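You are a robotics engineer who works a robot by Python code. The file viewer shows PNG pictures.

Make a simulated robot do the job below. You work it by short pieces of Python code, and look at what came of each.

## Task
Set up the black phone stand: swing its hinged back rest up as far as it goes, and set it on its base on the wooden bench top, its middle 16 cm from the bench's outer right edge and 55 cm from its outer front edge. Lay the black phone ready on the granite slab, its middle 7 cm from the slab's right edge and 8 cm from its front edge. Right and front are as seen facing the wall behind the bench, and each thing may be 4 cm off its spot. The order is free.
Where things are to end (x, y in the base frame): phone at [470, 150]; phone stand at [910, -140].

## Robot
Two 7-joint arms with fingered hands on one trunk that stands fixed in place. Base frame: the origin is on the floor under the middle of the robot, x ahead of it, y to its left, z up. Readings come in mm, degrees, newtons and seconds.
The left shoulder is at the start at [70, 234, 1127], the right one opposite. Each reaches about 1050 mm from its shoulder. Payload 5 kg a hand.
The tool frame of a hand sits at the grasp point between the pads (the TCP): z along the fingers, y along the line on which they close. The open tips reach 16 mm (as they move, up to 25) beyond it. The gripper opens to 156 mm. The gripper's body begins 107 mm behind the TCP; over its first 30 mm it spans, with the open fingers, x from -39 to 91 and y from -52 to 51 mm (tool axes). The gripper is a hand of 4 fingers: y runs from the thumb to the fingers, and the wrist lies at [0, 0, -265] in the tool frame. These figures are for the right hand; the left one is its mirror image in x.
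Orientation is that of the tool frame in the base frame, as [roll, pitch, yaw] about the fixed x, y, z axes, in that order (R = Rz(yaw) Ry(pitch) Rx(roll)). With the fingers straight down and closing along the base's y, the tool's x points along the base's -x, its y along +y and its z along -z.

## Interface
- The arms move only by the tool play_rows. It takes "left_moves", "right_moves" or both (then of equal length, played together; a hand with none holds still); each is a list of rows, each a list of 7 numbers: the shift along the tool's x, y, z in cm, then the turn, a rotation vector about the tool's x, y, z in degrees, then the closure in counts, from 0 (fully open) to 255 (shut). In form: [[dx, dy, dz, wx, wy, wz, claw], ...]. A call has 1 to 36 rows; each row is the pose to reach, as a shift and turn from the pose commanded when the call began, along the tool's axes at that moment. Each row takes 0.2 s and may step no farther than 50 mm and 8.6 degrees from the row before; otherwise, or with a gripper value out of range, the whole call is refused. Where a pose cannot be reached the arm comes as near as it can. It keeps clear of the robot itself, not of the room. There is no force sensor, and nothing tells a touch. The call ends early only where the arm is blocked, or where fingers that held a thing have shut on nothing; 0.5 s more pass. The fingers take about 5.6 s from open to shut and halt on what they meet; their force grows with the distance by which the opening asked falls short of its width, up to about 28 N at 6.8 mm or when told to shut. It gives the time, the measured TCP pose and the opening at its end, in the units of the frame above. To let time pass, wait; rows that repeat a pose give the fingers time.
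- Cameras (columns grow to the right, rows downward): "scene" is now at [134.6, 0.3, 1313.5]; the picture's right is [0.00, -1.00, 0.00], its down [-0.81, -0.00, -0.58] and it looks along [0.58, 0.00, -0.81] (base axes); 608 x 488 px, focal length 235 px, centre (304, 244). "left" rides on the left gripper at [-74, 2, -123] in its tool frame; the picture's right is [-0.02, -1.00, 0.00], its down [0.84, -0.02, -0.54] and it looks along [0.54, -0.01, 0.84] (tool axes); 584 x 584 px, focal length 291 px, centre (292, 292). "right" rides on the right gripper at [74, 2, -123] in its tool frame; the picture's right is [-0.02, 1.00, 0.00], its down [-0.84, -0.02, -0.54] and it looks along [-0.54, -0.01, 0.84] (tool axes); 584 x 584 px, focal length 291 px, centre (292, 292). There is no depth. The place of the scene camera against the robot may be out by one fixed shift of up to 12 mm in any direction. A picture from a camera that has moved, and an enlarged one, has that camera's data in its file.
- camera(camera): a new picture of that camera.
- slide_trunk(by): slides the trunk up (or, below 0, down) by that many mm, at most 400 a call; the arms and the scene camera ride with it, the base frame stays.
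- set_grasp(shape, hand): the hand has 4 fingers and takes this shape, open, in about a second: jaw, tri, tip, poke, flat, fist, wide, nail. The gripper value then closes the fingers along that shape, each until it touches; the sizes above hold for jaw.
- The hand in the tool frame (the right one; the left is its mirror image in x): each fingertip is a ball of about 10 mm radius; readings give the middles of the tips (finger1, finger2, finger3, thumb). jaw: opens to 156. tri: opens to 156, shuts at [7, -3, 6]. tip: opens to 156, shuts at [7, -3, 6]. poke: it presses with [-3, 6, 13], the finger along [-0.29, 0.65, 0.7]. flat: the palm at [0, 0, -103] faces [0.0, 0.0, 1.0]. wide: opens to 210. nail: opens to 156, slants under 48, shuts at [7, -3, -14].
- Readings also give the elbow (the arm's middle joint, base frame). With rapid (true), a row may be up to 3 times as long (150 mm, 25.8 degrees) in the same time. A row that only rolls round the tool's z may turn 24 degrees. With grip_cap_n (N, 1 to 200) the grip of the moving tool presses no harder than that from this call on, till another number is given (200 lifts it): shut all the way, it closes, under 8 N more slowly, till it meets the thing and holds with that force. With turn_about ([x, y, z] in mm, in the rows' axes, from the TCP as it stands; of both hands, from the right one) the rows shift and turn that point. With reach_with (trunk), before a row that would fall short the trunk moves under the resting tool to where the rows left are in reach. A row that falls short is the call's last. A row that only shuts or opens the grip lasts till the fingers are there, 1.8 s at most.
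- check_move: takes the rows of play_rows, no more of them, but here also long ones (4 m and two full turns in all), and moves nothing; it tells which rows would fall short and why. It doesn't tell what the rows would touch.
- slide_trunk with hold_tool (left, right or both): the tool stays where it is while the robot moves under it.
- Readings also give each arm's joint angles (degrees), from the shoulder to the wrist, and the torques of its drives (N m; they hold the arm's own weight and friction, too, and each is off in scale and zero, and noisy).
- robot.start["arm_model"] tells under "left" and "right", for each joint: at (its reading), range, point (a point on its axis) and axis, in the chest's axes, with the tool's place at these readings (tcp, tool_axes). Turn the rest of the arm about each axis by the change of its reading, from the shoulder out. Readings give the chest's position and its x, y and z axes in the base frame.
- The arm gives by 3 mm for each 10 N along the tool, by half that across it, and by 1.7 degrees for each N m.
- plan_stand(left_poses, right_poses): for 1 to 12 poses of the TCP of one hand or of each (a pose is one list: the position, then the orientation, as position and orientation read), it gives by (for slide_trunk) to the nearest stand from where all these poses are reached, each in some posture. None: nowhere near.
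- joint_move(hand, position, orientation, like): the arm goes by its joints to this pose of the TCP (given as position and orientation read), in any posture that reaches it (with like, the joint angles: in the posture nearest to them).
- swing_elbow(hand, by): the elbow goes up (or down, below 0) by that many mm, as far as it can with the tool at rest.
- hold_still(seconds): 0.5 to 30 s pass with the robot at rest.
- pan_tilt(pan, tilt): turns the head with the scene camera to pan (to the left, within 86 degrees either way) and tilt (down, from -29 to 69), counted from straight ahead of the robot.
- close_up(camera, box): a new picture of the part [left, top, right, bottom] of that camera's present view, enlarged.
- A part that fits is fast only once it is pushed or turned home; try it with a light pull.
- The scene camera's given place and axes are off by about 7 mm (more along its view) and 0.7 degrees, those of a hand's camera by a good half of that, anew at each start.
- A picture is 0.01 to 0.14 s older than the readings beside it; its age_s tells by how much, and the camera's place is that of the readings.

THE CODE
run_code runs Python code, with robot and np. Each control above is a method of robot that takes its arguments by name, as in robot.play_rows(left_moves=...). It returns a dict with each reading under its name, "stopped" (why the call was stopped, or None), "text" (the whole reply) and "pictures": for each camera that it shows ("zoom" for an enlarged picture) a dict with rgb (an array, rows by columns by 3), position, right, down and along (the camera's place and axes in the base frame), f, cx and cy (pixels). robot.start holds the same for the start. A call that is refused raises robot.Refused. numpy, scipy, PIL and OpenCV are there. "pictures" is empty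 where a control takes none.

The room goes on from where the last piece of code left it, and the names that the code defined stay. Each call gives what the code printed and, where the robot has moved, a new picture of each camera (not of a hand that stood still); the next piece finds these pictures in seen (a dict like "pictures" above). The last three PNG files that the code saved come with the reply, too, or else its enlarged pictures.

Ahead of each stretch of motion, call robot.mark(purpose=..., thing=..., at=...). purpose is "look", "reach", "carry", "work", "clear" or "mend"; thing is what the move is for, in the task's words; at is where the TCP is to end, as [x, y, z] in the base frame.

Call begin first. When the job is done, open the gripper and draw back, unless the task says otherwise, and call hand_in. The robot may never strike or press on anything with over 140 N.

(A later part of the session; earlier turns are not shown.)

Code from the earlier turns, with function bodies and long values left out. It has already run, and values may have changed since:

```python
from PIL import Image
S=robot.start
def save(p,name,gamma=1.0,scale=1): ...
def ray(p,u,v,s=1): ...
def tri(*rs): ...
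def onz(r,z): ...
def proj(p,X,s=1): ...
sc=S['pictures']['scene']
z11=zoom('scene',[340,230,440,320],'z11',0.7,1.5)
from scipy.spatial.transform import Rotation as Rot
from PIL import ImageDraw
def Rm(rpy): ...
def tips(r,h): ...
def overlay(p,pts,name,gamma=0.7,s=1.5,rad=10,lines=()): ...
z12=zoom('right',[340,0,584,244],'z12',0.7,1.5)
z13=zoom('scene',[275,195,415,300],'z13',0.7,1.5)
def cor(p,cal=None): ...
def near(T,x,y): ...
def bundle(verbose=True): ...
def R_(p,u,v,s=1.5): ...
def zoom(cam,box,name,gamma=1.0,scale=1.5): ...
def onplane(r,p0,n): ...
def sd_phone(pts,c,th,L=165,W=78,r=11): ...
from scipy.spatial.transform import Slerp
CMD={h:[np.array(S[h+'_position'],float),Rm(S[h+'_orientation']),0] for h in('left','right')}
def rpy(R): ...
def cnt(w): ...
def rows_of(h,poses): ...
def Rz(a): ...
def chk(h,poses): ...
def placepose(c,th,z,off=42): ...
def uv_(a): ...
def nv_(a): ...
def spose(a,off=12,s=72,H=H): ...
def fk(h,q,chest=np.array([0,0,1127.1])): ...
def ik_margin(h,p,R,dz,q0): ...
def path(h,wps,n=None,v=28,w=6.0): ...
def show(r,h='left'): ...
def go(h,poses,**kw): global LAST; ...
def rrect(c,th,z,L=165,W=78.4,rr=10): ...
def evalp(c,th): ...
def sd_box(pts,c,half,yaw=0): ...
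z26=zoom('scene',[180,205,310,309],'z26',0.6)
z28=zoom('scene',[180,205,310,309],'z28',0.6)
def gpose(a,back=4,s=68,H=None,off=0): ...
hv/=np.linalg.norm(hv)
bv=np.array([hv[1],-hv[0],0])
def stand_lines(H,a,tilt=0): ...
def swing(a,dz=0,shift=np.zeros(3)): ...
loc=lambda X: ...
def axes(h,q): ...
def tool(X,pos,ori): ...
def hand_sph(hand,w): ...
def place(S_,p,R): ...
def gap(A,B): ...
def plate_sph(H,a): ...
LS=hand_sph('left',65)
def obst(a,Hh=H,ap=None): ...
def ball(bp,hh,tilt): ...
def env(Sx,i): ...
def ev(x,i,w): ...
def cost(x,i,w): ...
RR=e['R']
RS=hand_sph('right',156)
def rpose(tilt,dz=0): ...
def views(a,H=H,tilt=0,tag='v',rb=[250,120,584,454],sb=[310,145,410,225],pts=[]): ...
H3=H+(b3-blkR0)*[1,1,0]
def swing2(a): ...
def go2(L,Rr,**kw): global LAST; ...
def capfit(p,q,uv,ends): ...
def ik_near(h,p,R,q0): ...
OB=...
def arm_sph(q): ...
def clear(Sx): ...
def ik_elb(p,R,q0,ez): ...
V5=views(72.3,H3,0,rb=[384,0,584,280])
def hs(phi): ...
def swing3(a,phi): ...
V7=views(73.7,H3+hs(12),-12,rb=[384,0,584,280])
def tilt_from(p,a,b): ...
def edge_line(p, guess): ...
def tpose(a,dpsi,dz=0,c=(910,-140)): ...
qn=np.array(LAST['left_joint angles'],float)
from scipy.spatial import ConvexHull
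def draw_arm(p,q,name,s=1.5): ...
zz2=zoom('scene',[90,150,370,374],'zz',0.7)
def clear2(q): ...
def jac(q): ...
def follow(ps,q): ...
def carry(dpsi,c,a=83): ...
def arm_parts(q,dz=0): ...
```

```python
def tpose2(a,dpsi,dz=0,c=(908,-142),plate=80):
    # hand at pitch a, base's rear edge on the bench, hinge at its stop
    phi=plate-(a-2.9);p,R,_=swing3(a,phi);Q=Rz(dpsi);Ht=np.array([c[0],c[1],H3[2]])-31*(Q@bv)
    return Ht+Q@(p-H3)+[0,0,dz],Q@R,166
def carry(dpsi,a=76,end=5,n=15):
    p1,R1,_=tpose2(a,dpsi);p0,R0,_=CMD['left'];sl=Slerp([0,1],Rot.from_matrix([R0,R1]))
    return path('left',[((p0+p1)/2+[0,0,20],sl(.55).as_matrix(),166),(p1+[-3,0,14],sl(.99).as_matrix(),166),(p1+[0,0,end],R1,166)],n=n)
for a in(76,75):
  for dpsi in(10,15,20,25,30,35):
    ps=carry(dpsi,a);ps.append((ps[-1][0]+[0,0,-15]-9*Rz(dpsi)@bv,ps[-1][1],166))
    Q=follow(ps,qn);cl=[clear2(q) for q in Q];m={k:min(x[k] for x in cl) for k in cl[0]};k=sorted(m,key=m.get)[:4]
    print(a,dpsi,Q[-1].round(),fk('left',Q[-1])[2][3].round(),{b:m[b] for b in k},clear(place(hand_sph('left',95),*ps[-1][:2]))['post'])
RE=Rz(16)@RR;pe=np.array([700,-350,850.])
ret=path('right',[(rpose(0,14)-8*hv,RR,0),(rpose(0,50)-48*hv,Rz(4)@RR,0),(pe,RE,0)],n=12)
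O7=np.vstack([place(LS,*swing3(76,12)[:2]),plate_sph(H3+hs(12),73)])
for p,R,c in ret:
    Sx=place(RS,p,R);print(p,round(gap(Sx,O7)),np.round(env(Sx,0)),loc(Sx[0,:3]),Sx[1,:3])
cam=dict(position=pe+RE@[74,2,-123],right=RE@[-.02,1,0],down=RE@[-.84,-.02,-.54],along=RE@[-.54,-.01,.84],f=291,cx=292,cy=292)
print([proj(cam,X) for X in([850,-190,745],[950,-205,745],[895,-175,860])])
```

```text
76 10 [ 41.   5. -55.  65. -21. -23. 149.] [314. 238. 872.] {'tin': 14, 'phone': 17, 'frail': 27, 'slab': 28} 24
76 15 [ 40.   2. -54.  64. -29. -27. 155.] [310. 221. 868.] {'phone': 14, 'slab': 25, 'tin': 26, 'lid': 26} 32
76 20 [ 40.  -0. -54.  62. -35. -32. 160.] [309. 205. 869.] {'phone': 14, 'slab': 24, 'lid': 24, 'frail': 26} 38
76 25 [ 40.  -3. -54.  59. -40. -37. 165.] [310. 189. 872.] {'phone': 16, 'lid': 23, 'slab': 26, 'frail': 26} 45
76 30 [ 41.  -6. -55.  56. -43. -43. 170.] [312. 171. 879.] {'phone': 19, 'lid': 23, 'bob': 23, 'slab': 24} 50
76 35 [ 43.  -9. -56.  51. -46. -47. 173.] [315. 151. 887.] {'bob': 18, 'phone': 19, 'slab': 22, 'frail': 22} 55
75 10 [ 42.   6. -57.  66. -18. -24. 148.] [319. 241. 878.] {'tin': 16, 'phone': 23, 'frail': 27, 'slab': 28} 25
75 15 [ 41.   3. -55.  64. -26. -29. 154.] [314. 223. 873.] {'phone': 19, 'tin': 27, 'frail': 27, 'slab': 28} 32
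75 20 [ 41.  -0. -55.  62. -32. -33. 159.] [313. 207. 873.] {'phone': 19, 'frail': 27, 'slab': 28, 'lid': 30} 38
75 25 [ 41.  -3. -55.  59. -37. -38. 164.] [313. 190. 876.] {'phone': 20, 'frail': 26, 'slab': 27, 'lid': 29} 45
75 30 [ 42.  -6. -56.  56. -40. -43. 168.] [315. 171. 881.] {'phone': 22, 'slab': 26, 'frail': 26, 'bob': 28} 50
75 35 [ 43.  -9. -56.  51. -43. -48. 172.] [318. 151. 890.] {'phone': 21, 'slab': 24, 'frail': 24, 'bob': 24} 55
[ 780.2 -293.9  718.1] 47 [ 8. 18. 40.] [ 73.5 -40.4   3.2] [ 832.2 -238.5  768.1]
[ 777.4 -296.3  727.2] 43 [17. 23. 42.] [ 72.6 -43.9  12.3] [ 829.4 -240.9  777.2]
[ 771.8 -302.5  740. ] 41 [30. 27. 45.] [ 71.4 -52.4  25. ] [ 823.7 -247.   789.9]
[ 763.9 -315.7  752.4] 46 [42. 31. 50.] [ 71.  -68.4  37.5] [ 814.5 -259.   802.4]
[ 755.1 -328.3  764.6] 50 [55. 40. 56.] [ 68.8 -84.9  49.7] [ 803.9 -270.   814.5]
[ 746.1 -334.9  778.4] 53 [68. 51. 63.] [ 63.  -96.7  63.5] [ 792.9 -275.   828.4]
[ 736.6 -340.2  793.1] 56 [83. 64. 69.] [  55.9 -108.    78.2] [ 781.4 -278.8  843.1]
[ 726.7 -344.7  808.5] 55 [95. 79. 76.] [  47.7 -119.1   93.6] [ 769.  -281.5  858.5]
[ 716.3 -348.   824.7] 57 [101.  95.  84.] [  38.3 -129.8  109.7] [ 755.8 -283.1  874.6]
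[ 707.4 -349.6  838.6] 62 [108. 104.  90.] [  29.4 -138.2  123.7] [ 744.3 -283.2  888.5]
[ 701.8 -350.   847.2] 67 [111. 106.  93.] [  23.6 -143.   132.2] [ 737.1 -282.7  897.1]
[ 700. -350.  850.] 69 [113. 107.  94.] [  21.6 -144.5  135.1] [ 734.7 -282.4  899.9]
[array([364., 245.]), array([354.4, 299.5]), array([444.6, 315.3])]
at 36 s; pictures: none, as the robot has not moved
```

```python
DP=25;AP=75.5
L_=[(CMD['left'][0],CMD['left'][1],166)]*4+carry(DP,AP,end=7,n=15)
pe=np.array([700,-358,850.])
ret=path('right',[(rpose(0,14)-8*hv+2*bv,RR,0),(rpose(0,50)-48*hv,Rz(4)@RR,0),(pe,RE,0)],n=12)
R_r=ret+[ret[-1]]*(len(L_)-len(ret))
p7,R7,_=swing3(76,12);STD=(np.vstack(stand_lines(H3+hs(12),73,-7))-p7)@R7;STD=np.c_[STD,np.full(len(STD),4)]
Q=follow(L_,qn)
for (p,R,_),(p2,R2,_),q in zip(L_,R_r,Q):
    Sx=place(RS,p2,R2);St=place(STD,p,R);X=np.vstack(arm_parts(q));c_=clear(St)
    print(p,round(gap(Sx,place(LS,p,R))),round(gap(Sx,St)),round(gap(Sx,np.c_[X,np.zeros(len(X))])),c_['bench'],c_['post'],c_['roll'],min(clear2(q).values()))
c=robot.check_move(left_moves=rows_of('left',L_),right_moves=rows_of('right',R_r));print(c['text'])
```

```text
[ 772.5 -147.3  843.1] 47 -3 248 7 114 129 22
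[ 772.5 -147.3  843.1] 44 2 247 7 114 129 22
[ 772.5 -147.3  843.1] 43 10 249 7 114 129 22
[ 772.5 -147.3  843.1] 47 25 257 7 114 129 22
[ 774.  -147.2  843.8] 49 44 254 8 113 128 23
[ 778.3 -146.9  846. ] 53 65 247 10 110 125 23
[ 785.4 -146.4  849.2] 56 83 237 13 106 119 23
[ 795.4 -145.7  853.1] 63 93 223 17 100 111 23
[ 806.2 -144.9  856.3] 73 102 207 20 94 103 23
[ 817.2 -144.1  858.5] 80 115 192 22 89 96 23
[ 828.2 -143.3  859.6] 84 128 180 23 84 89 23
[ 839.7 -142.4  859.6] 86 139 169 23 79 83 22
[ 852.5 -141.3  858.8] 90 151 158 22 75 78 23
[ 865.6 -140.2  857.3] 96 163 147 21 72 74 25
[ 877.6 -139.3  855.1] 103 174 138 19 71 70 28
[ 886.4 -138.7  852.3] 109 181 132 16 70 67 30
[ 890.8 -138.7  849.5] 112 185 130 13 70 67 30
[ 892.5 -138.7  844.9] 112 189 130 8 70 67 29
[ 893.  -138.7  843.4] 112 190 130 7 70 67 29
every row is in reach
left fingertips at the last pose, as now bent (base frame): [[911.0, -99.0, 862.0], [901.0, -97.0, 819.0], [885.0, -181.0, 819.0], [896.0, -183.0, 861.0]]
right fingertips at the last pose, as now bent (base frame): [[694.0, -277.0, 894.0], [735.0, -292.0, 900.0], [711.0, -431.0, 799.0], [669.0, -419.0, 790.0]]
at 36 s; pictures: scene
```

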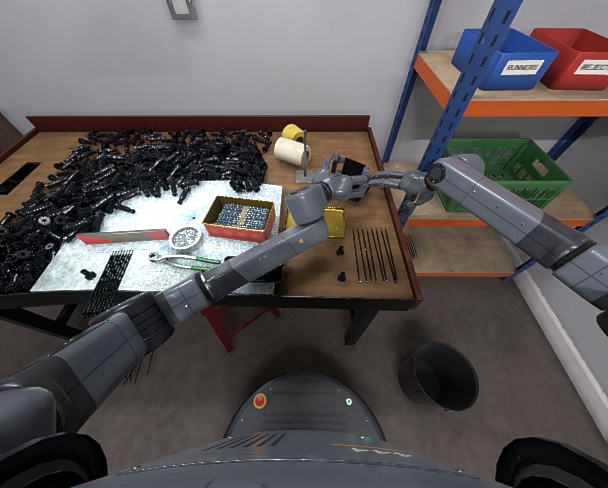

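```python
robot.mark(purpose='carry',thing='phone stand',at=[float(x) for x in tpose2(AP,DP)[0].round()])
r=go2(L_,R_r);print(L_[-1][0],clear2(r['left_joint angles']))
hv0,bv0=hv.copy(),bv.copy()
hsb=Rz(DP)@hs(7.4)
hv=Rz(DP)@hv0;bv=Rz(DP)@bv0
HT=np.array([908,-142,H3[2]])-31*bv
V8=views(72.6,HT+hsb+[0,0,7],-7.4,rb=[320,190,500,370],sb=[295,125,385,197])
```

```text
stopped None clock 39.8
position [893.0, -138.8, 841.8]
orientation [-179.6, 75.7, 169.9]
gripper_width 65.0
fingertips [[-22.0, 42.7, 5.6], [22.6, 43.0, 6.3], [22.0, -41.7, 5.6], [-22.2, -41.9, 5.9]]
joint angles [39.9, -5.7, -49.9, 58.6, -38.9, -36.7, 159.5]
joint torques [29.19, -10.95, 5.46, 16.73, -2.39, 0.91, -0.29]
elbow [308.0, 175.3, 873.3]
chest [1.3, -0.8, 1126.3]
stopped None clock 39.8
position [700.2, -357.6, 849.4]
orientation [143.8, 10.5, 162.7]
gripper_width 155.1
fingertips [[22.3, 87.3, 6.8], [-21.2, 86.6, 5.7], [-22.3, -87.3, 6.4], [22.2, -87.6, 6.1]]
joint angles [46.9, 70.6, -44.1, 97.5, 101.5, -66.9, -59.1]
joint torques [20.77, 11.27, 15.2, 3.55, -0.55, 0.7, 0.24]
elbow [185.7, -557.3, 1049.6]
chest [1.3, -0.8, 1126.3]
[ 893.  -138.7  843.4] {'tin': 63, 'phone': 23, 'slab': 33, 'bench': 50, 'frail': 40, 'lid': 43, 'bob': 44, 'post': 174, 'roll': 232}
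at 40 s; pictures: scene, right, left, v1.png, v2.png, v3.png
```

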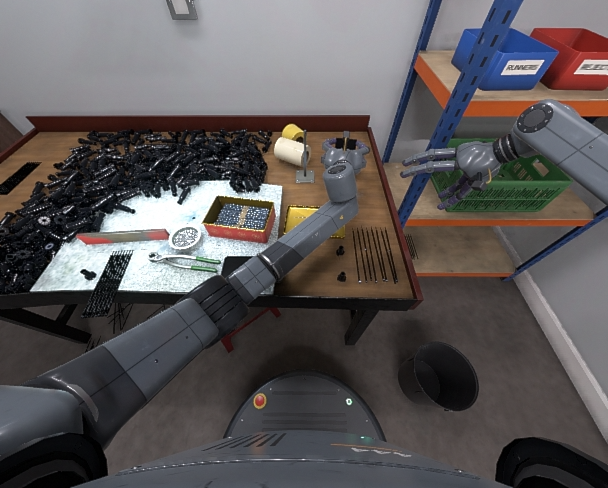

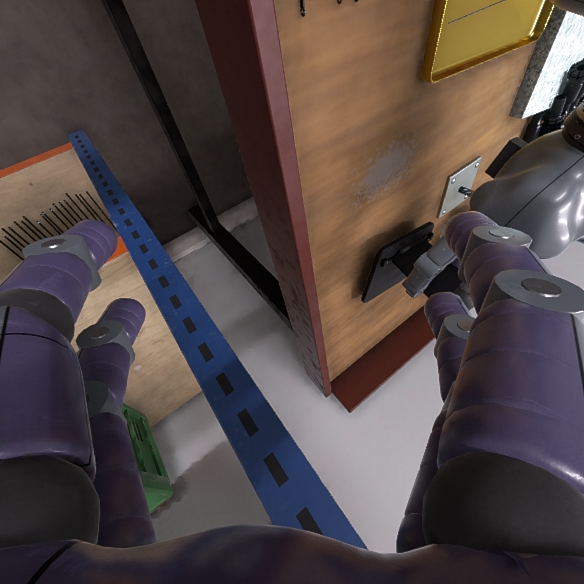

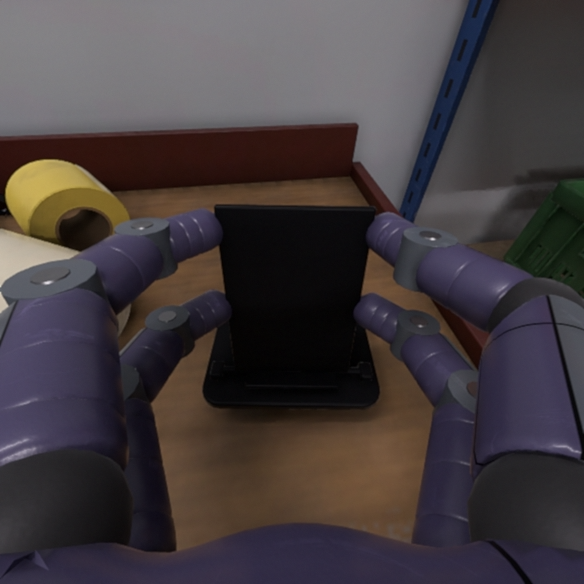

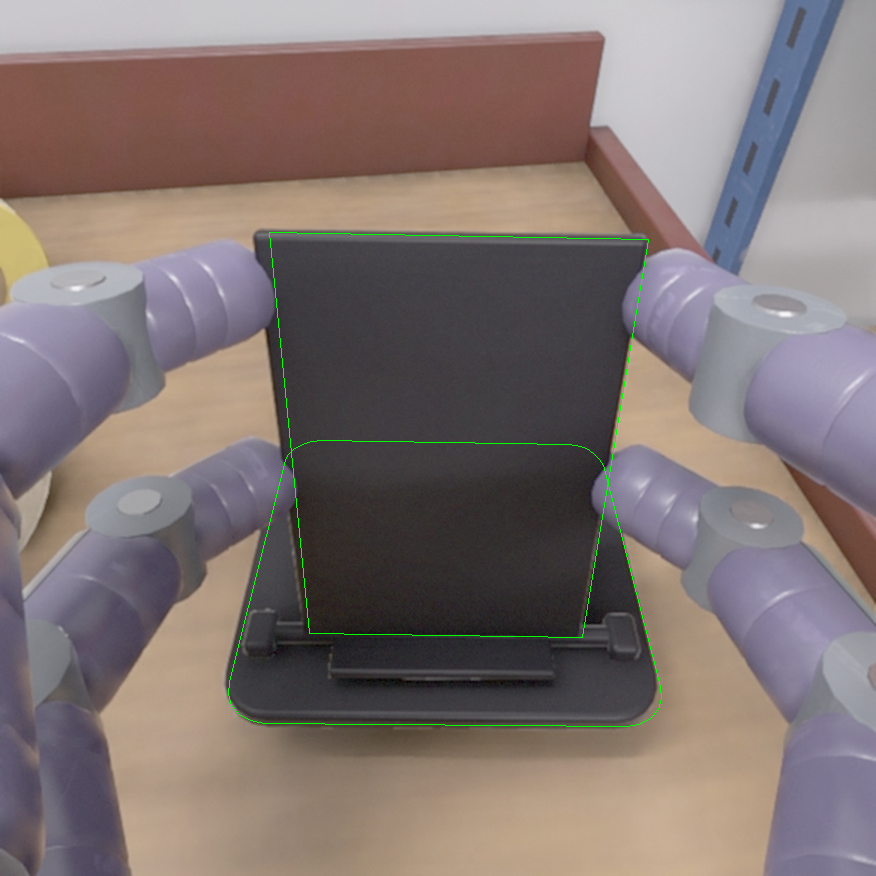

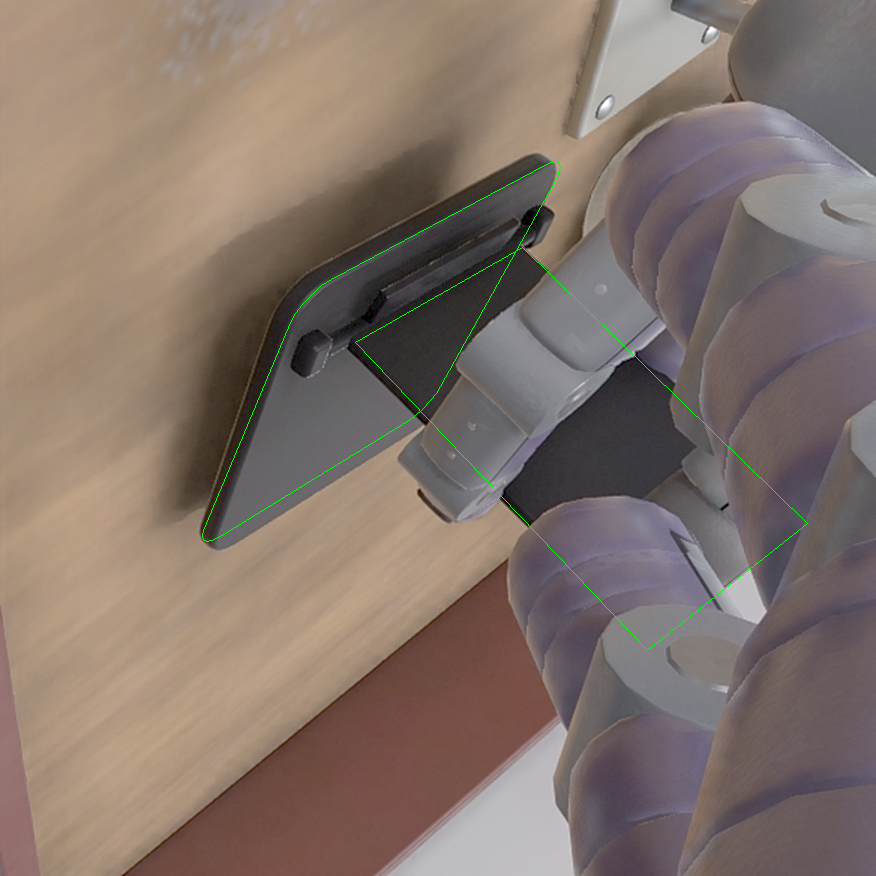

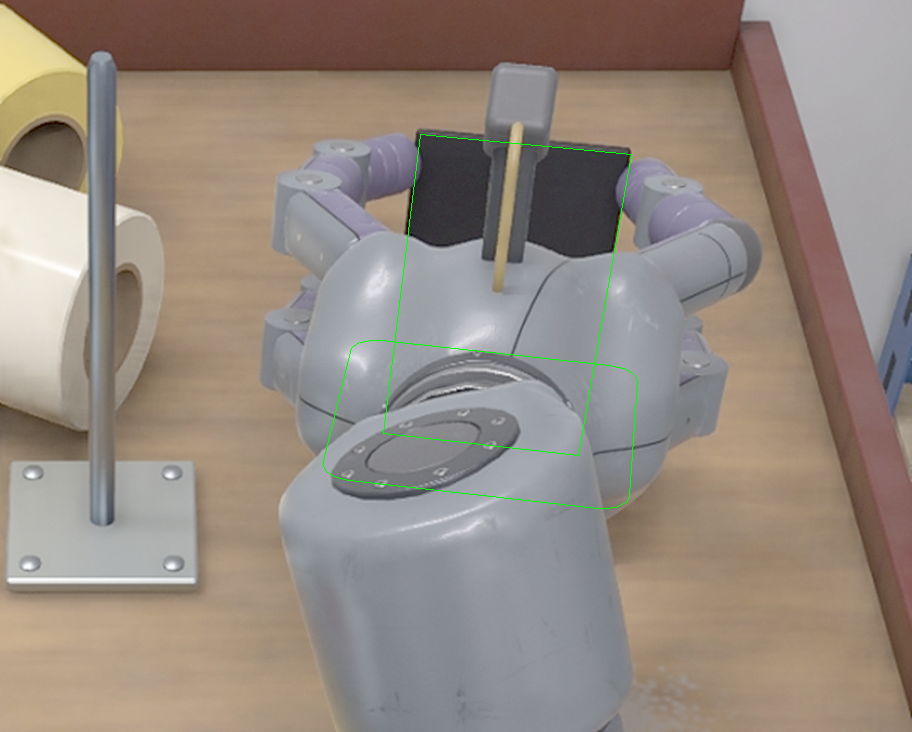

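```python
A,B,C=V8
bR,e=tri(R_(A,624,632),R_(B,321,358));bL,e2=tri(R_(A,259,628),R_(B,544,230));print(bR,e,bL,e2)
tR,e=tri(R_(A,646,238),R_(C,631,152));tL,e2=tri(R_(A,254,234),R_(C,416,133));print(tR,e,tL,e2)
X=[onplane(R_(B,*uv),bR-8*hv,hv) for uv in((271,322),(202,522))];print(X,np.degrees(np.arctan2((X[1]-X[0])[2],(X[1]-X[0])@bv)))
# hand height over the flat-base reference (V5), minus the tilt's share
print('tcp rise',r['left_position'][2]-822.1,'rear gap about',r['left_position'][2]-822.5-hs(6.3)[2])
```

```text
[ 871.3 -182.3  774.8] [0.6, 0.6] [889.  -88.4 773.8] [0.6, 0.6]
[ 902.9 -176.7  873.4] [0.3, 0.3] [ 909.1 -105.1  876.6] [0.2, 0.2]
[array([ 861.3, -188.6,  762.7]), array([ 940.4, -203.1,  755.8])] -4.9144576096405865
tcp rise 19.699999999999932 rear gap about 9.986561509526535
at 40 s; pictures: none, as the robot has not moved
```

```python
p0,R0,_=CMD['left'];p1=p0+[0,0,-8.3];p2=p1-8.6*bv+[0,0,-9]
robot.mark(purpose='carry',thing='phone stand',at=[float(x) for x in p2.round()])
r=go('left',[(p0+(p1-p0)*t,R0,166) for t in(.25,.7,1)])
r=go('left',[(p1+(p2-p1)*t,R0,166) for t in(0,0,0.05,.2,.42,.65,.87,1)],grip_cap_n=2);print(clear2(r['left_joint angles']))
V9=views(80,HT,0,rb=[320,190,500,370],sb=[295,125,385,197])
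```

```text
stopped None clock 40.8
position [892.9, -139.4, 834.1]
orientation [-179.5, 75.7, 170.0]
gripper_width 65.0
fingertips [[-22.0, 42.7, 5.6], [22.6, 43.0, 6.3], [22.0, -41.7, 5.6], [-22.2, -41.9, 5.9]]
joint angles [38.5, -7.3, -47.2, 57.1, -41.8, -35.0, 159.1]
joint torques [29.57, -11.89, 4.54, 16.62, -2.27, 0.89, -0.19]
elbow [302.4, 163.7, 872.3]
chest [1.4, -1.0, 1126.4]
stopped None clock 42.9
position [883.3, -136.8, 826.3]
orientation [-179.7, 75.8, 169.7]
gripper_width 68.7
fingertips [[-22.7, 43.5, 5.7], [21.3, 43.4, 6.3], [21.5, -44.1, 6.0], [-22.7, -43.3, 5.4]]
joint angles [36.8, -6.7, -47.3, 58.6, -43.4, -35.1, 160.0]
joint torques [27.33, -11.33, 4.25, 15.96, -1.95, 0.79, -0.17]
elbow [294.4, 168.0, 864.9]
chest [1.1, -0.8, 1126.4]
{'tin': 69, 'phone': 10, 'slab': 19, 'bench': 36, 'frail': 22, 'lid': 25, 'bob': 26, 'post': 182, 'roll': 237}
at 43 s; pictures: scene, left, v1.png, v2.png, v3.png
```

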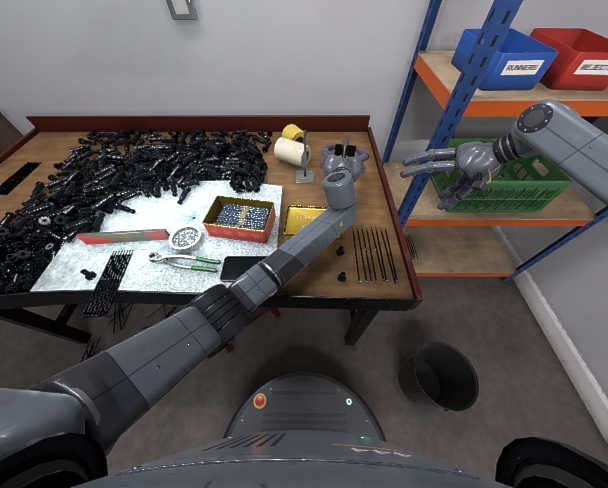

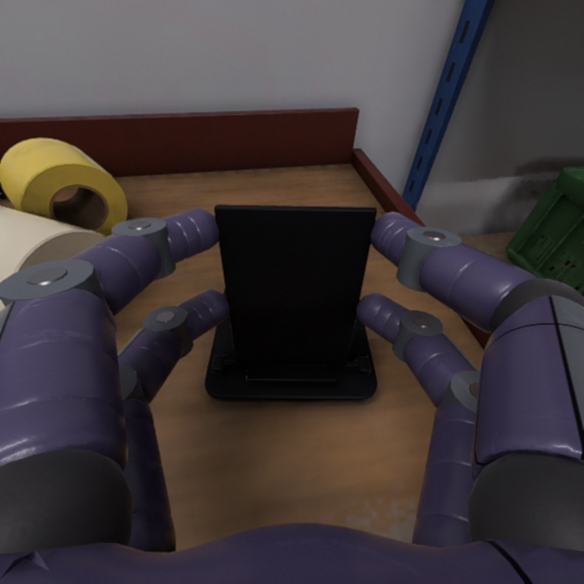

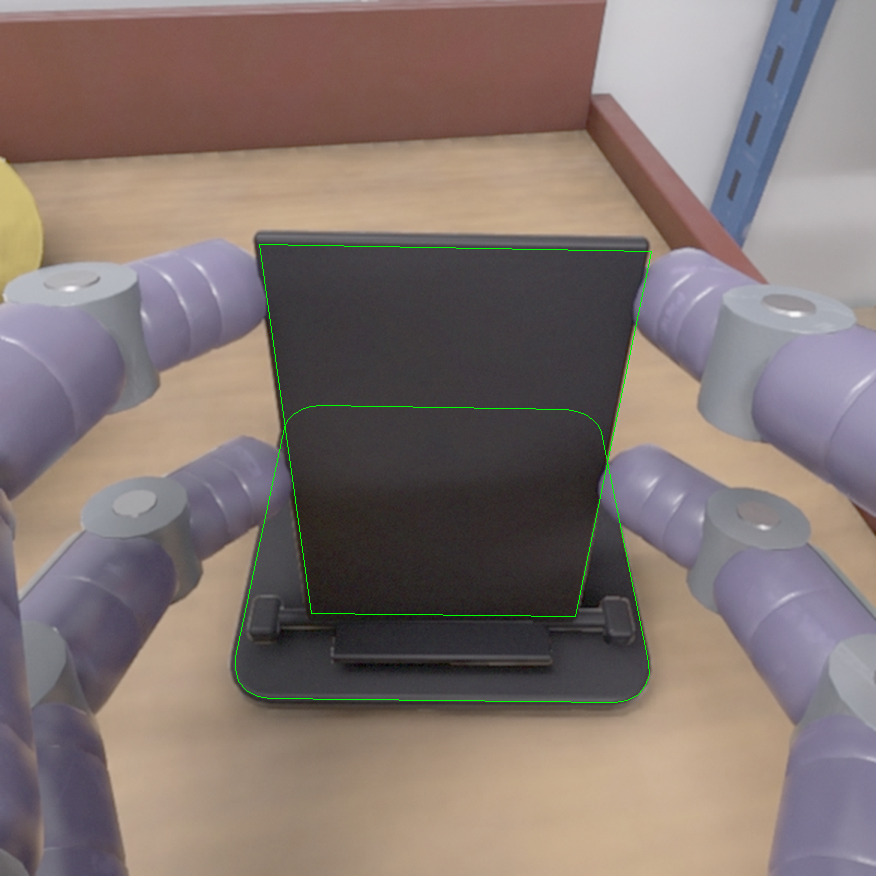

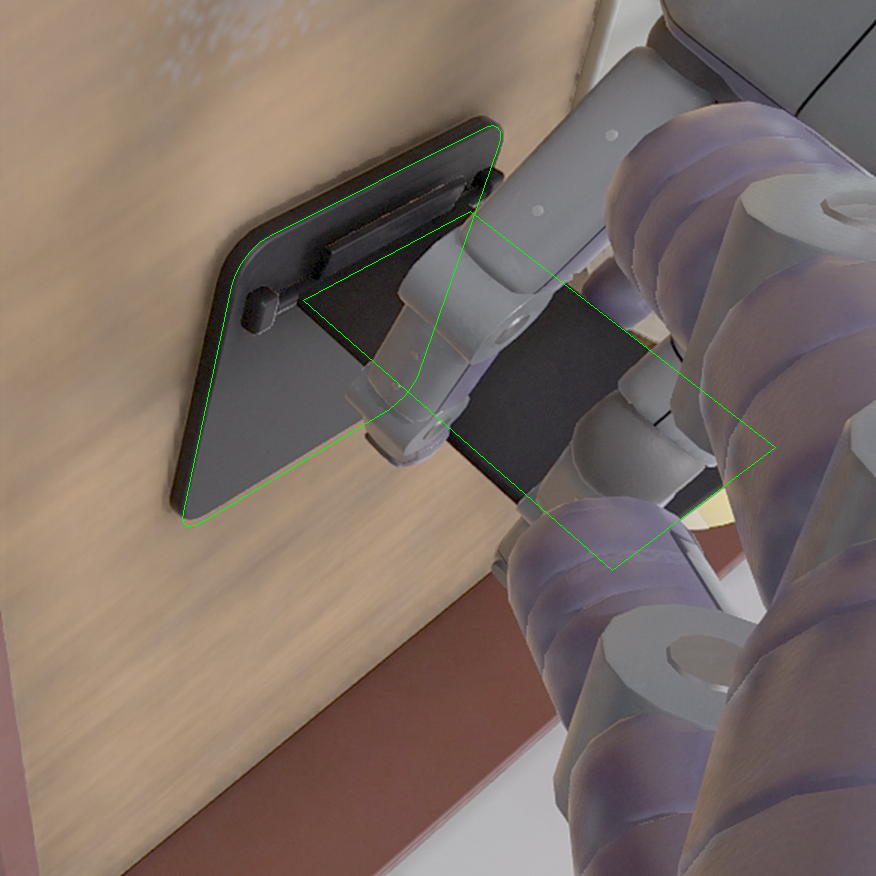

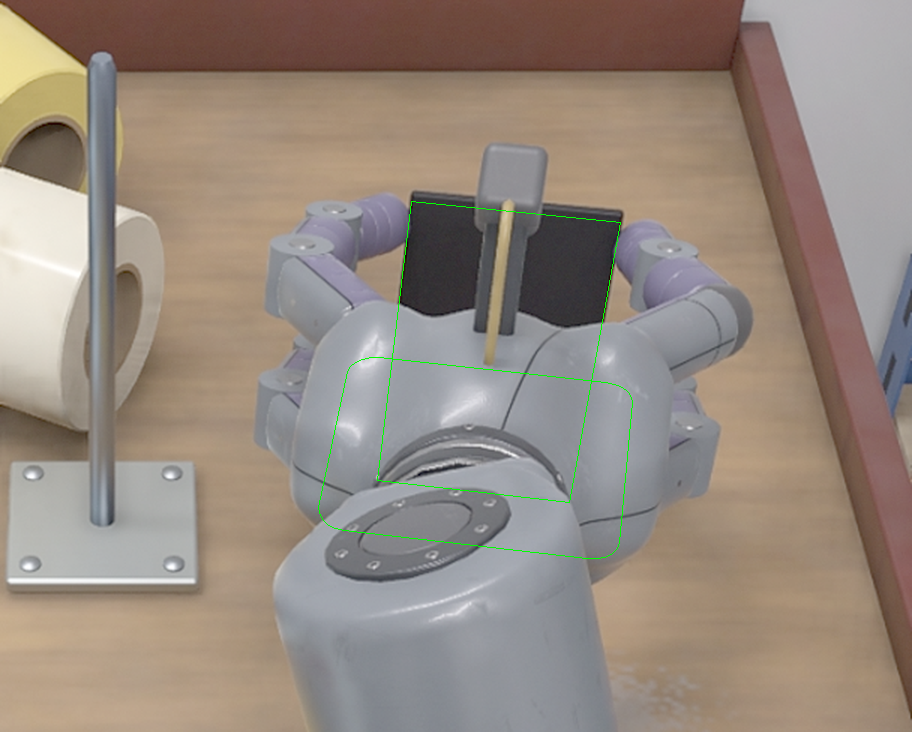

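```python
def pit(d): return Rot.from_rotvec(-hv*np.radians(d)).as_matrix()@R0
CMD_save=list(CMD['left']);CMD['left'][2]=105
back=path('left',[(p2-16*bv+[0,0,20],pit(-4),100),(p2-55*bv+[0,4,62],pit(-13),72),(np.array([745,-75,950.]),Rz(-10)@pit(-27),0)],n=14)
CMD['left']=CMD_save
Q=follow(back,LAST['left_joint angles']);Sx=place(RS,*CMD['right'][:2]);PLT=plate_sph(HT,80)
for (p,R,c),q in zip(back,Q):
    Lh=place(hand_sph('left',156*(1-c/255)),p,R);c_=clear(Lh)
    print(p,round(c),'plate',round(gap(Lh,PLT)),'right',round(gap(Lh,Sx)),'post',c_['post'],'arm',min(clear2(q).values()),q.round())
_=chk('left',back)
```

```text
[ 882.3 -136.7  829. ] 104 plate 10 right 110 post 45 arm 12 [ 37.  -7. -47.  60. -41. -36. 157.]
[ 875.7 -135.6  837.6] 103 plate 11 right 104 post 45 arm 17 [ 36.  -6. -47.  63. -36. -39. 152.]
[ 864.9 -133.3  850.7] 98 plate 20 right 98 post 45 arm 27 [ 36.  -6. -47.  68. -30. -44. 146.]
[ 850.6 -129.7  867.3] 89 plate 37 right 93 post 43 arm 42 [ 36.  -6. -46.  74. -23. -51. 139.]
[ 836.3 -125.3  882.6] 77 plate 55 right 89 post 42 arm 51 [ 36.  -6. -46.  79. -19. -57. 135.]
[ 822.6 -120.2  895. ] 66 plate 72 right 90 post 42 arm 54 [ 36.  -6. -45.  82. -16. -63. 131.]
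[ 809.3 -114.5  906.5] 55 plate 89 right 90 post 41 arm 58 [ 36.  -6. -44.  86. -13. -68. 128.]
[ 796.2 -108.2  917.4] 45 plate 106 right 93 post 42 arm 62 [ 36.  -5. -43.  89. -10. -72. 125.]
[ 783.5 -101.4  927.3] 34 plate 123 right 97 post 47 arm 65 [ 36.  -5. -42.  93.  -7. -76. 122.]
[771.1 -93.9 936.1] 24 plate 140 right 100 post 54 arm 65 [ 36.  -4. -41.  96.  -4. -80. 119.]
[759.6 -86.1 943.1] 13 plate 156 right 102 post 62 arm 65 [ 36.  -4. -40.  99.  -1. -83. 116.]
[751.3 -80.  947.3] 6 plate 166 right 106 post 68 arm 65 [ 36.  -3. -39. 101.   1. -85. 114.]
[746.5 -76.3 949.4] 1 plate 171 right 109 post 71 arm 65 [ 35.  -3. -38. 102.   3. -86. 113.]
[745. -75. 950.] 0 plate 172 right 110 post 72 arm 65 [ 35.  -3. -38. 103.   3. -86. 113.]
every row is in reach
left fingertips at the last pose, as now bent (base frame): [[778.0, -41.0, 961.0], [750.0, -31.0, 928.0], [720.0, -114.0, 928.0], [747.0, -124.0, 961.0]]
at 43 s; pictures: scene
```

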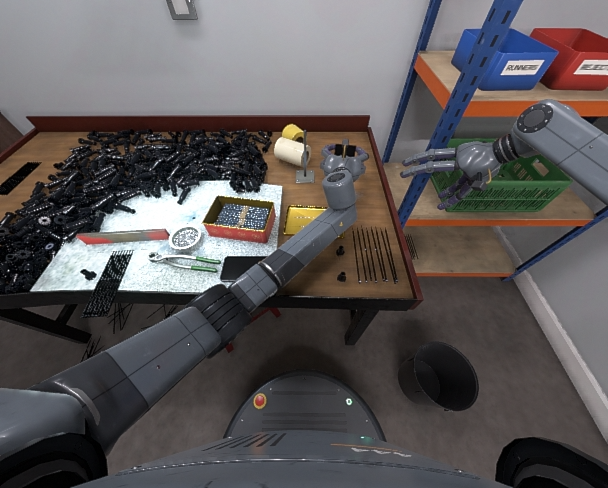

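```python
robot.mark(purpose='clear',thing='phone stand',at=[745,-75,950])
r=go('left',[(p2,R0,112)])
V10=views(80,HT,0,rb=[320,190,500,370],sb=[295,125,385,197])
I=np.hstack([V[0]['rgb'][385:495,135:250] for V in(V5,V7,V8,V10)]);Image.fromarray((255*(I/255.)**0.45).astype(np.uint8)).resize((1610,385),Image.LANCZOS).save('v3.png')
```

```text
stopped None clock 44.1
position [883.5, -136.7, 826.0]
orientation [-179.6, 75.7, 170.0]
gripper_width 86.8
fingertips [[-21.9, 53.3, 5.8], [22.0, 53.5, 7.1], [21.9, -52.5, 7.1], [-21.7, -52.2, 6.1]]
joint angles [36.8, -6.7, -47.3, 58.6, -43.1, -35.1, 159.7]
joint torques [27.79, -12.31, 4.63, 15.57, -1.85, 0.7, -0.28]
elbow [296.5, 169.1, 865.1]
chest [1.1, -0.8, 1126.4]
at 44 s; pictures: scene, left, v1.png, v2.png, v3.png
```

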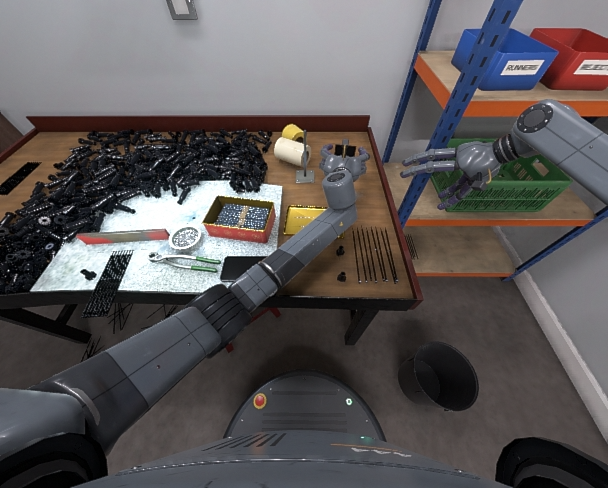

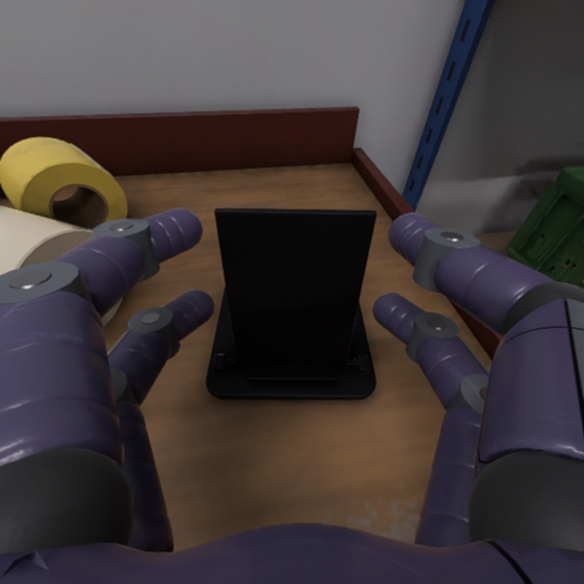

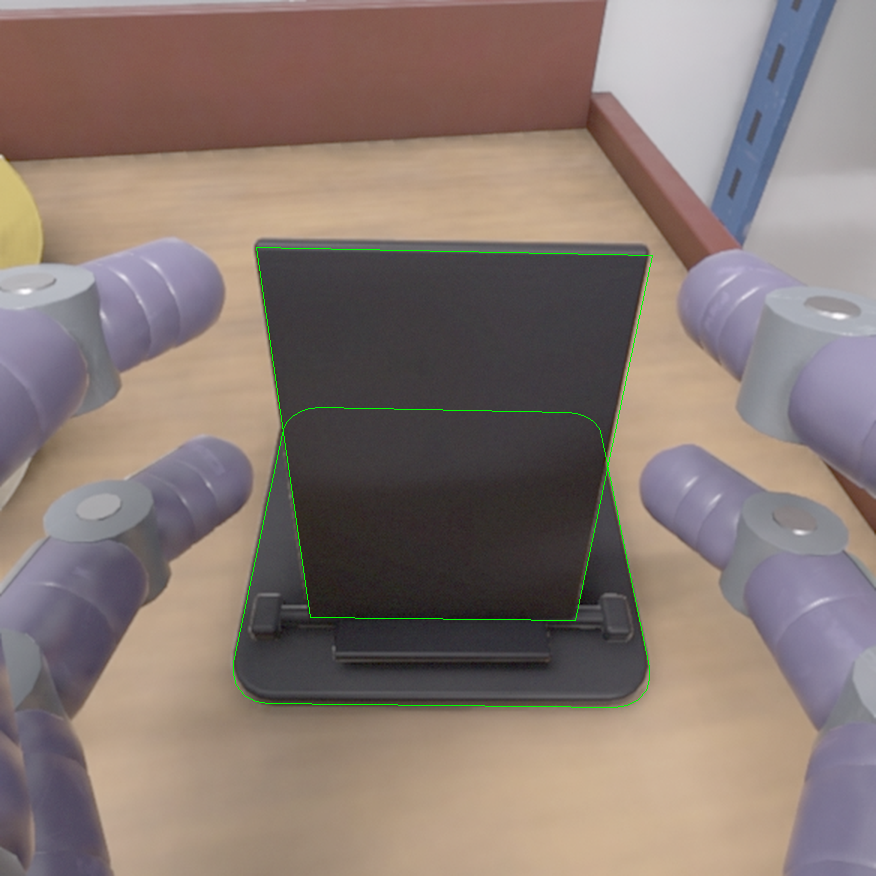

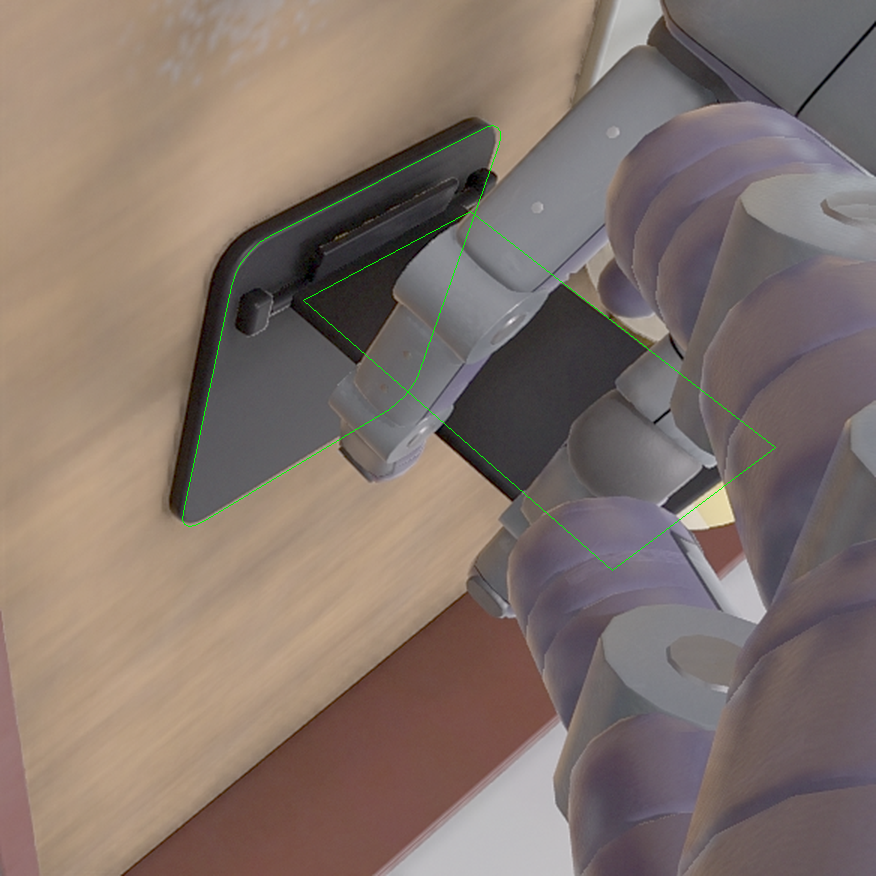

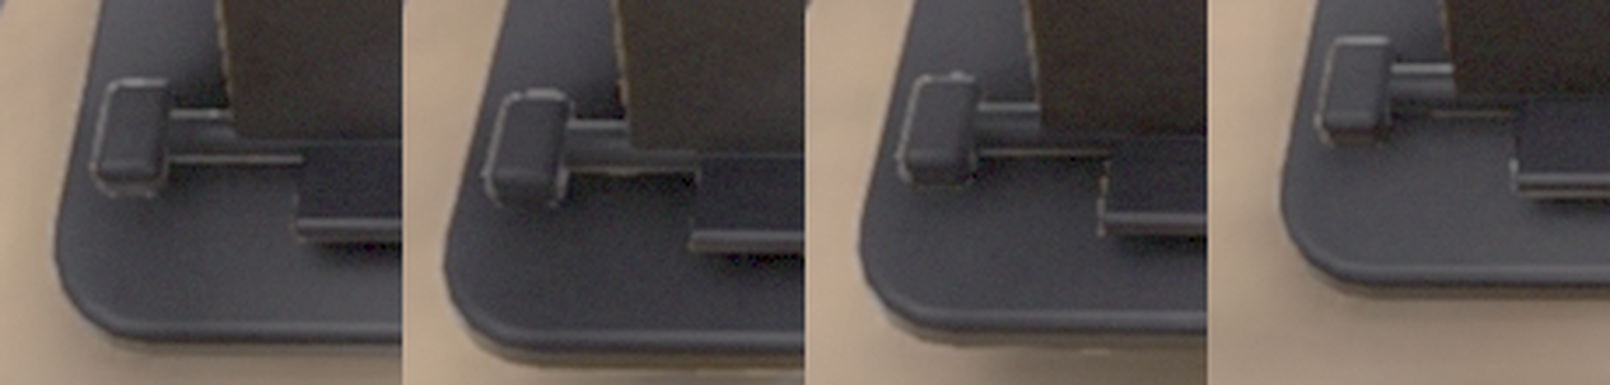

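```python
back=path('left',[(p2-16*bv+[0,0,20],pit(-4),100),(p2-55*bv+[0,4,62],pit(-13),72),(np.array([745,-75,950.]),Rz(-10)@pit(-27),0)],n=14)
r=go('left',back,grip_cap_n=200)
FA=zoom('left',[170,150,410,390],'f1',0.5)
FB=zoom('right',[330,190,510,370],'f2',0.5)
FC=zoom('scene',[150,215,310,343],'f3',0.7)
overlay(cor(FA),[],'f1',0.5,lines=stand_lines(HT,80));overlay(cor(FB),[],'f2',0.5,lines=stand_lines(HT,80))
```

```text
stopped None clock 47.4
position [745.4, -75.4, 949.3]
orientation [179.9, 48.6, 159.7]
gripper_width 154.4
fingertips [[-21.7, 87.6, 6.0], [22.1, 86.5, 6.3], [21.7, -86.8, 5.7], [-22.3, -87.3, 6.3]]
joint angles [34.9, -3.1, -37.9, 102.6, 2.3, -86.0, 112.5]
joint torques [25.18, -9.53, 4.18, 12.95, -1.92, 1.22, -0.16]
elbow [291.3, 196.3, 855.5]
chest [1.1, -0.9, 1126.0]
at 47 s; pictures: scene, left, f3.png, f1.png, f2.png
```

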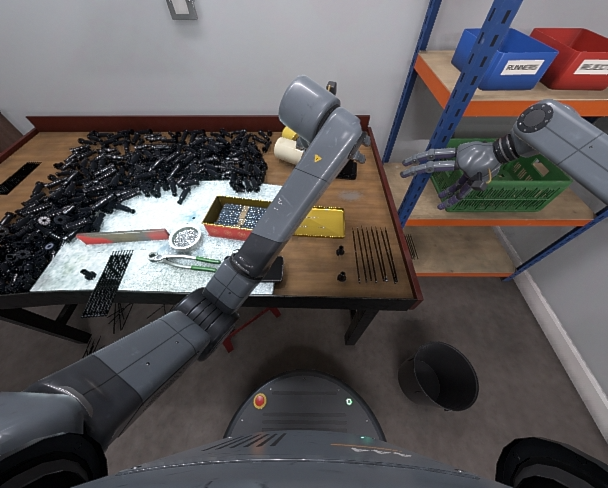

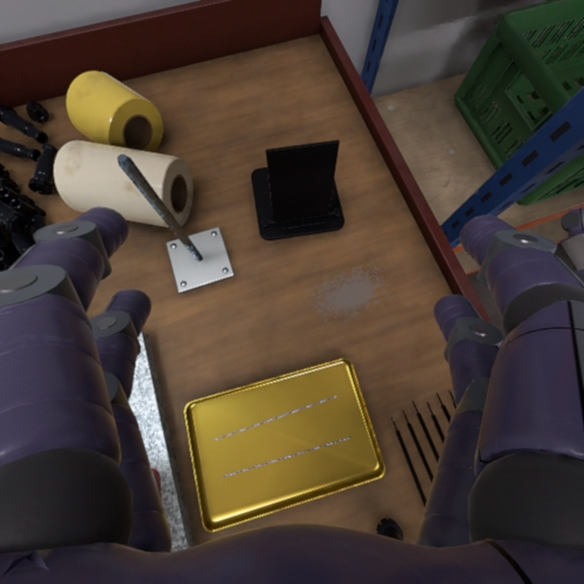

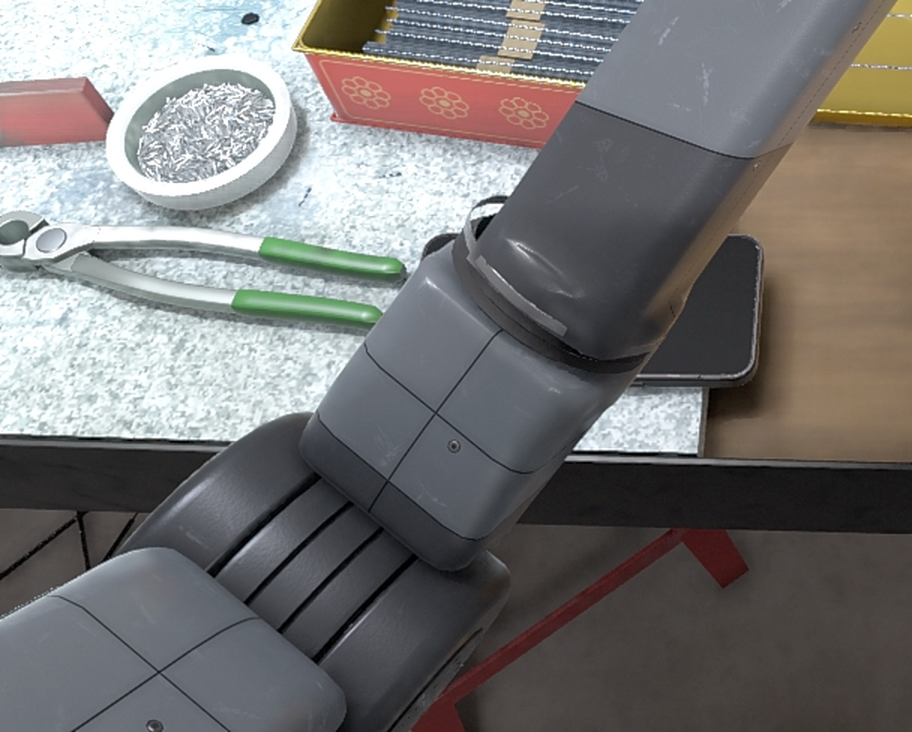

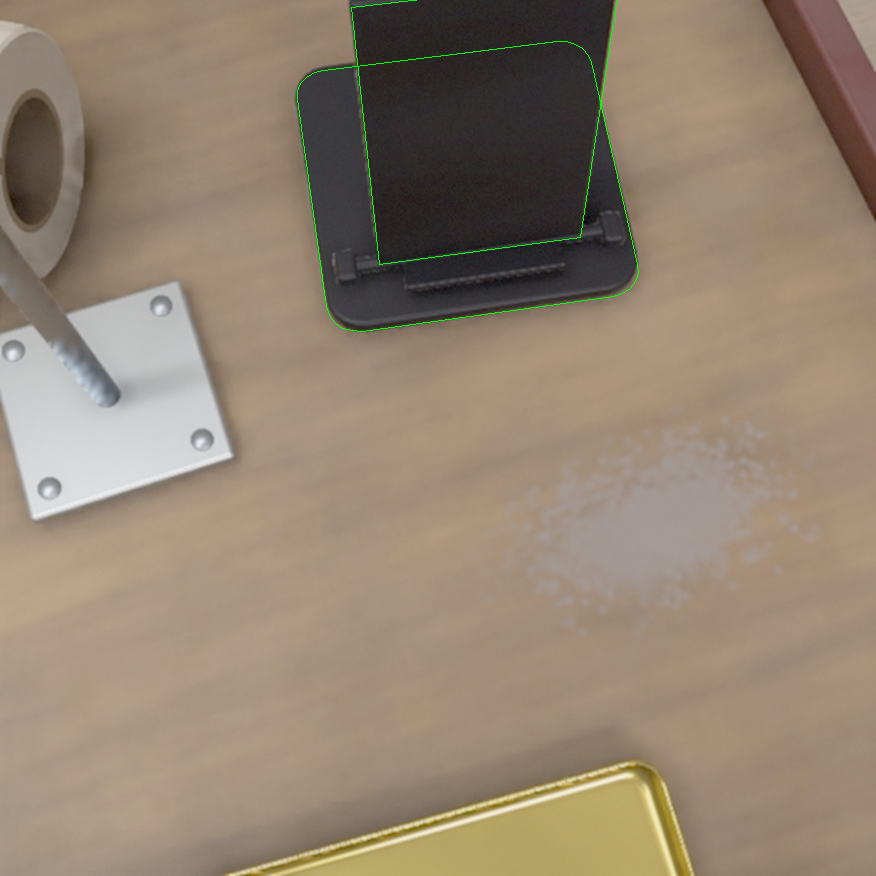

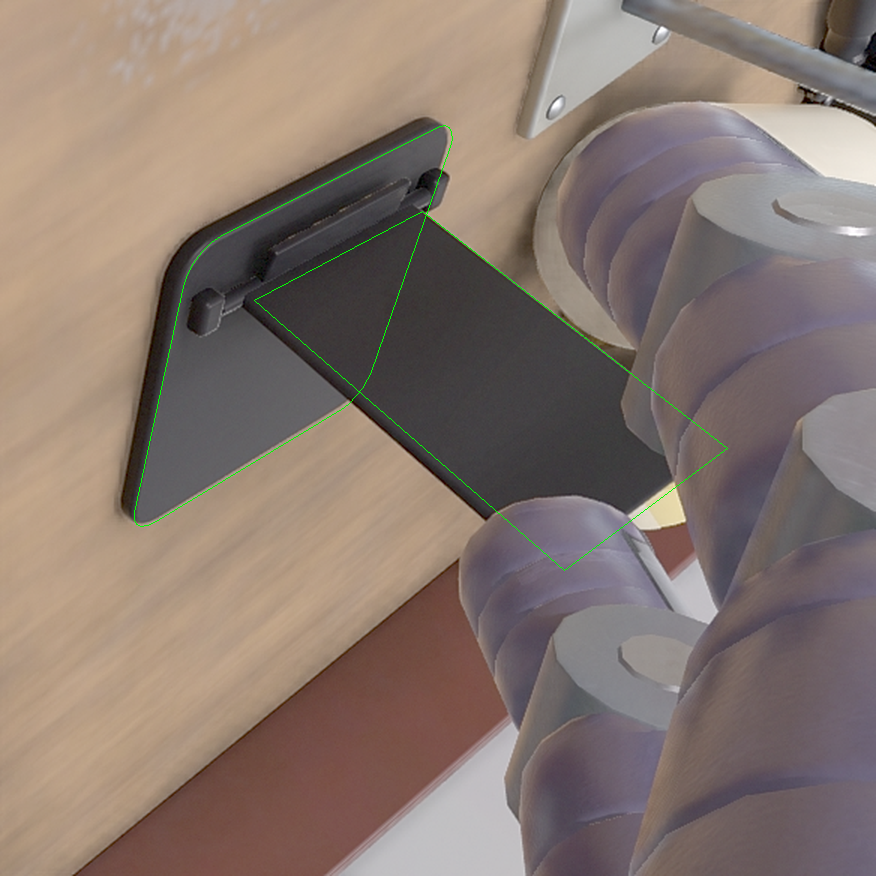

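```python
zt=771.5
a=onz(R_(FC,738,234),zt);b=onz(R_(FC,700,381),zt);c=onz(R_(FC,761,310),zt)
pcx,pcy=(a[0]+b[0])/2,c[1]+82.5
print('phone',round(pcx),round(pcy),'right after release',onz(R_(z28,600,358),zt),onz(R_(z28,600,537),zt),onz(R_(z28,727,450),zt),a,b,c)
print('from slab right/front',round(pcy-80),round(pcx-393))
ctr=HT+32*bv
print('stand',ctr,'from outer right/front',round(ctr[1]+294),round(ctr[0]-onz(R_(z11,200,554),762)[0]))
print(clear2(r['left_joint angles']))
fin=robot.camera(camera='scene')['pictures']['scene']
Image.fromarray(np.vstack([sc['rgb'][105:320,0:440],fin['rgb'][105:320,0:440]])).resize((1100,1075),Image.LANCZOS).save('cmp.png')
```

```text
phone 461 137 right after release [500.2 106.9 771.5] [422.6  98.8 771.5] [459.1  54.6 771.5] [500.4  68.3 771.5] [422.   79.8 771.5] [458.5  54.7 771.5]
from slab right/front 57 68
stand [ 909.  -142.2  756.8] from outer right/front 152 526
{'tin': 146, 'phone': 86, 'slab': 73, 'bench': 82, 'frail': 66, 'lid': 219, 'bob': 195, 'post': 298, 'roll': 398}
at 47 s; pictures: cmp.png
```

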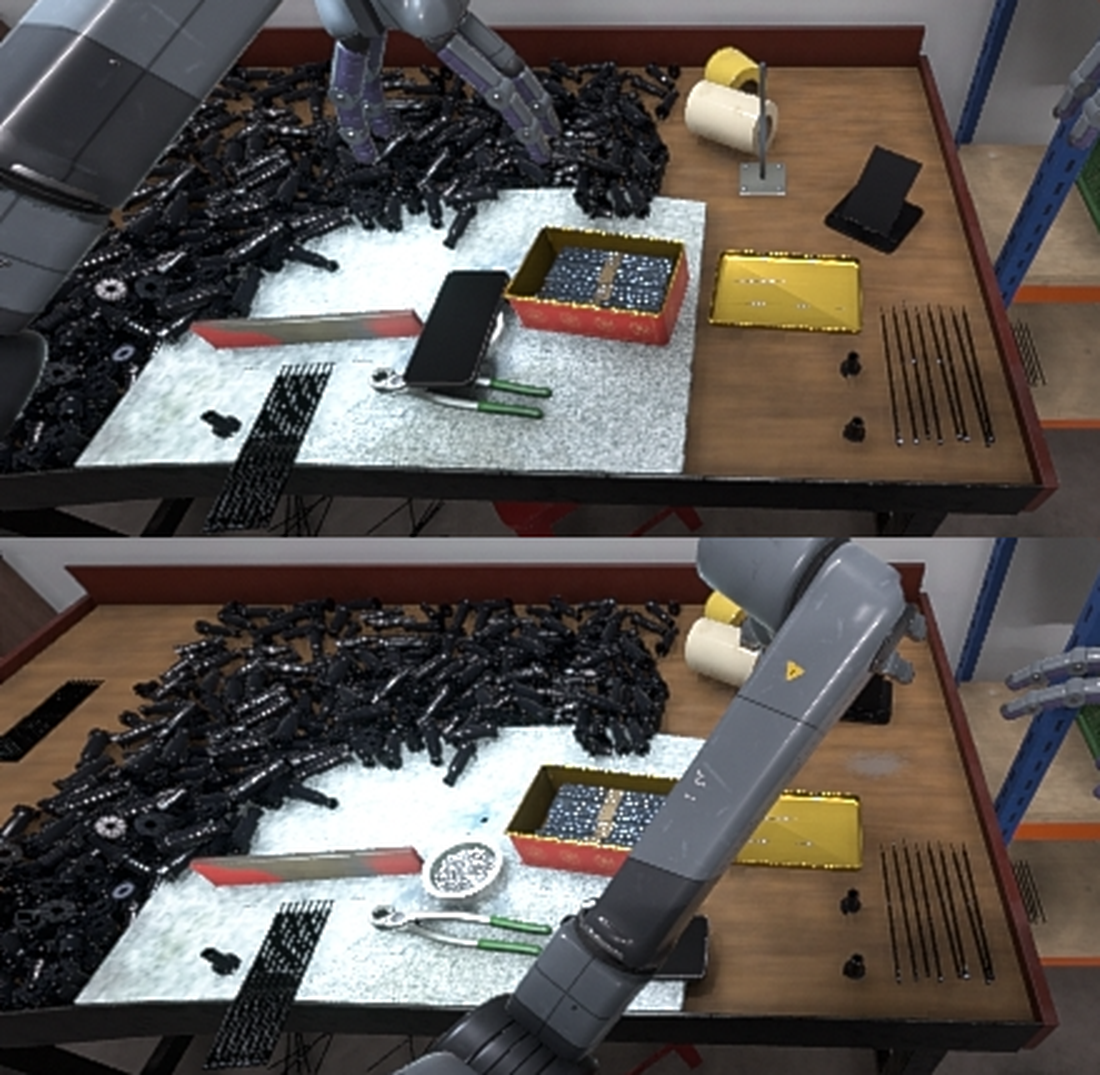

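Request:
hand_in()

```text
Handed in.
```

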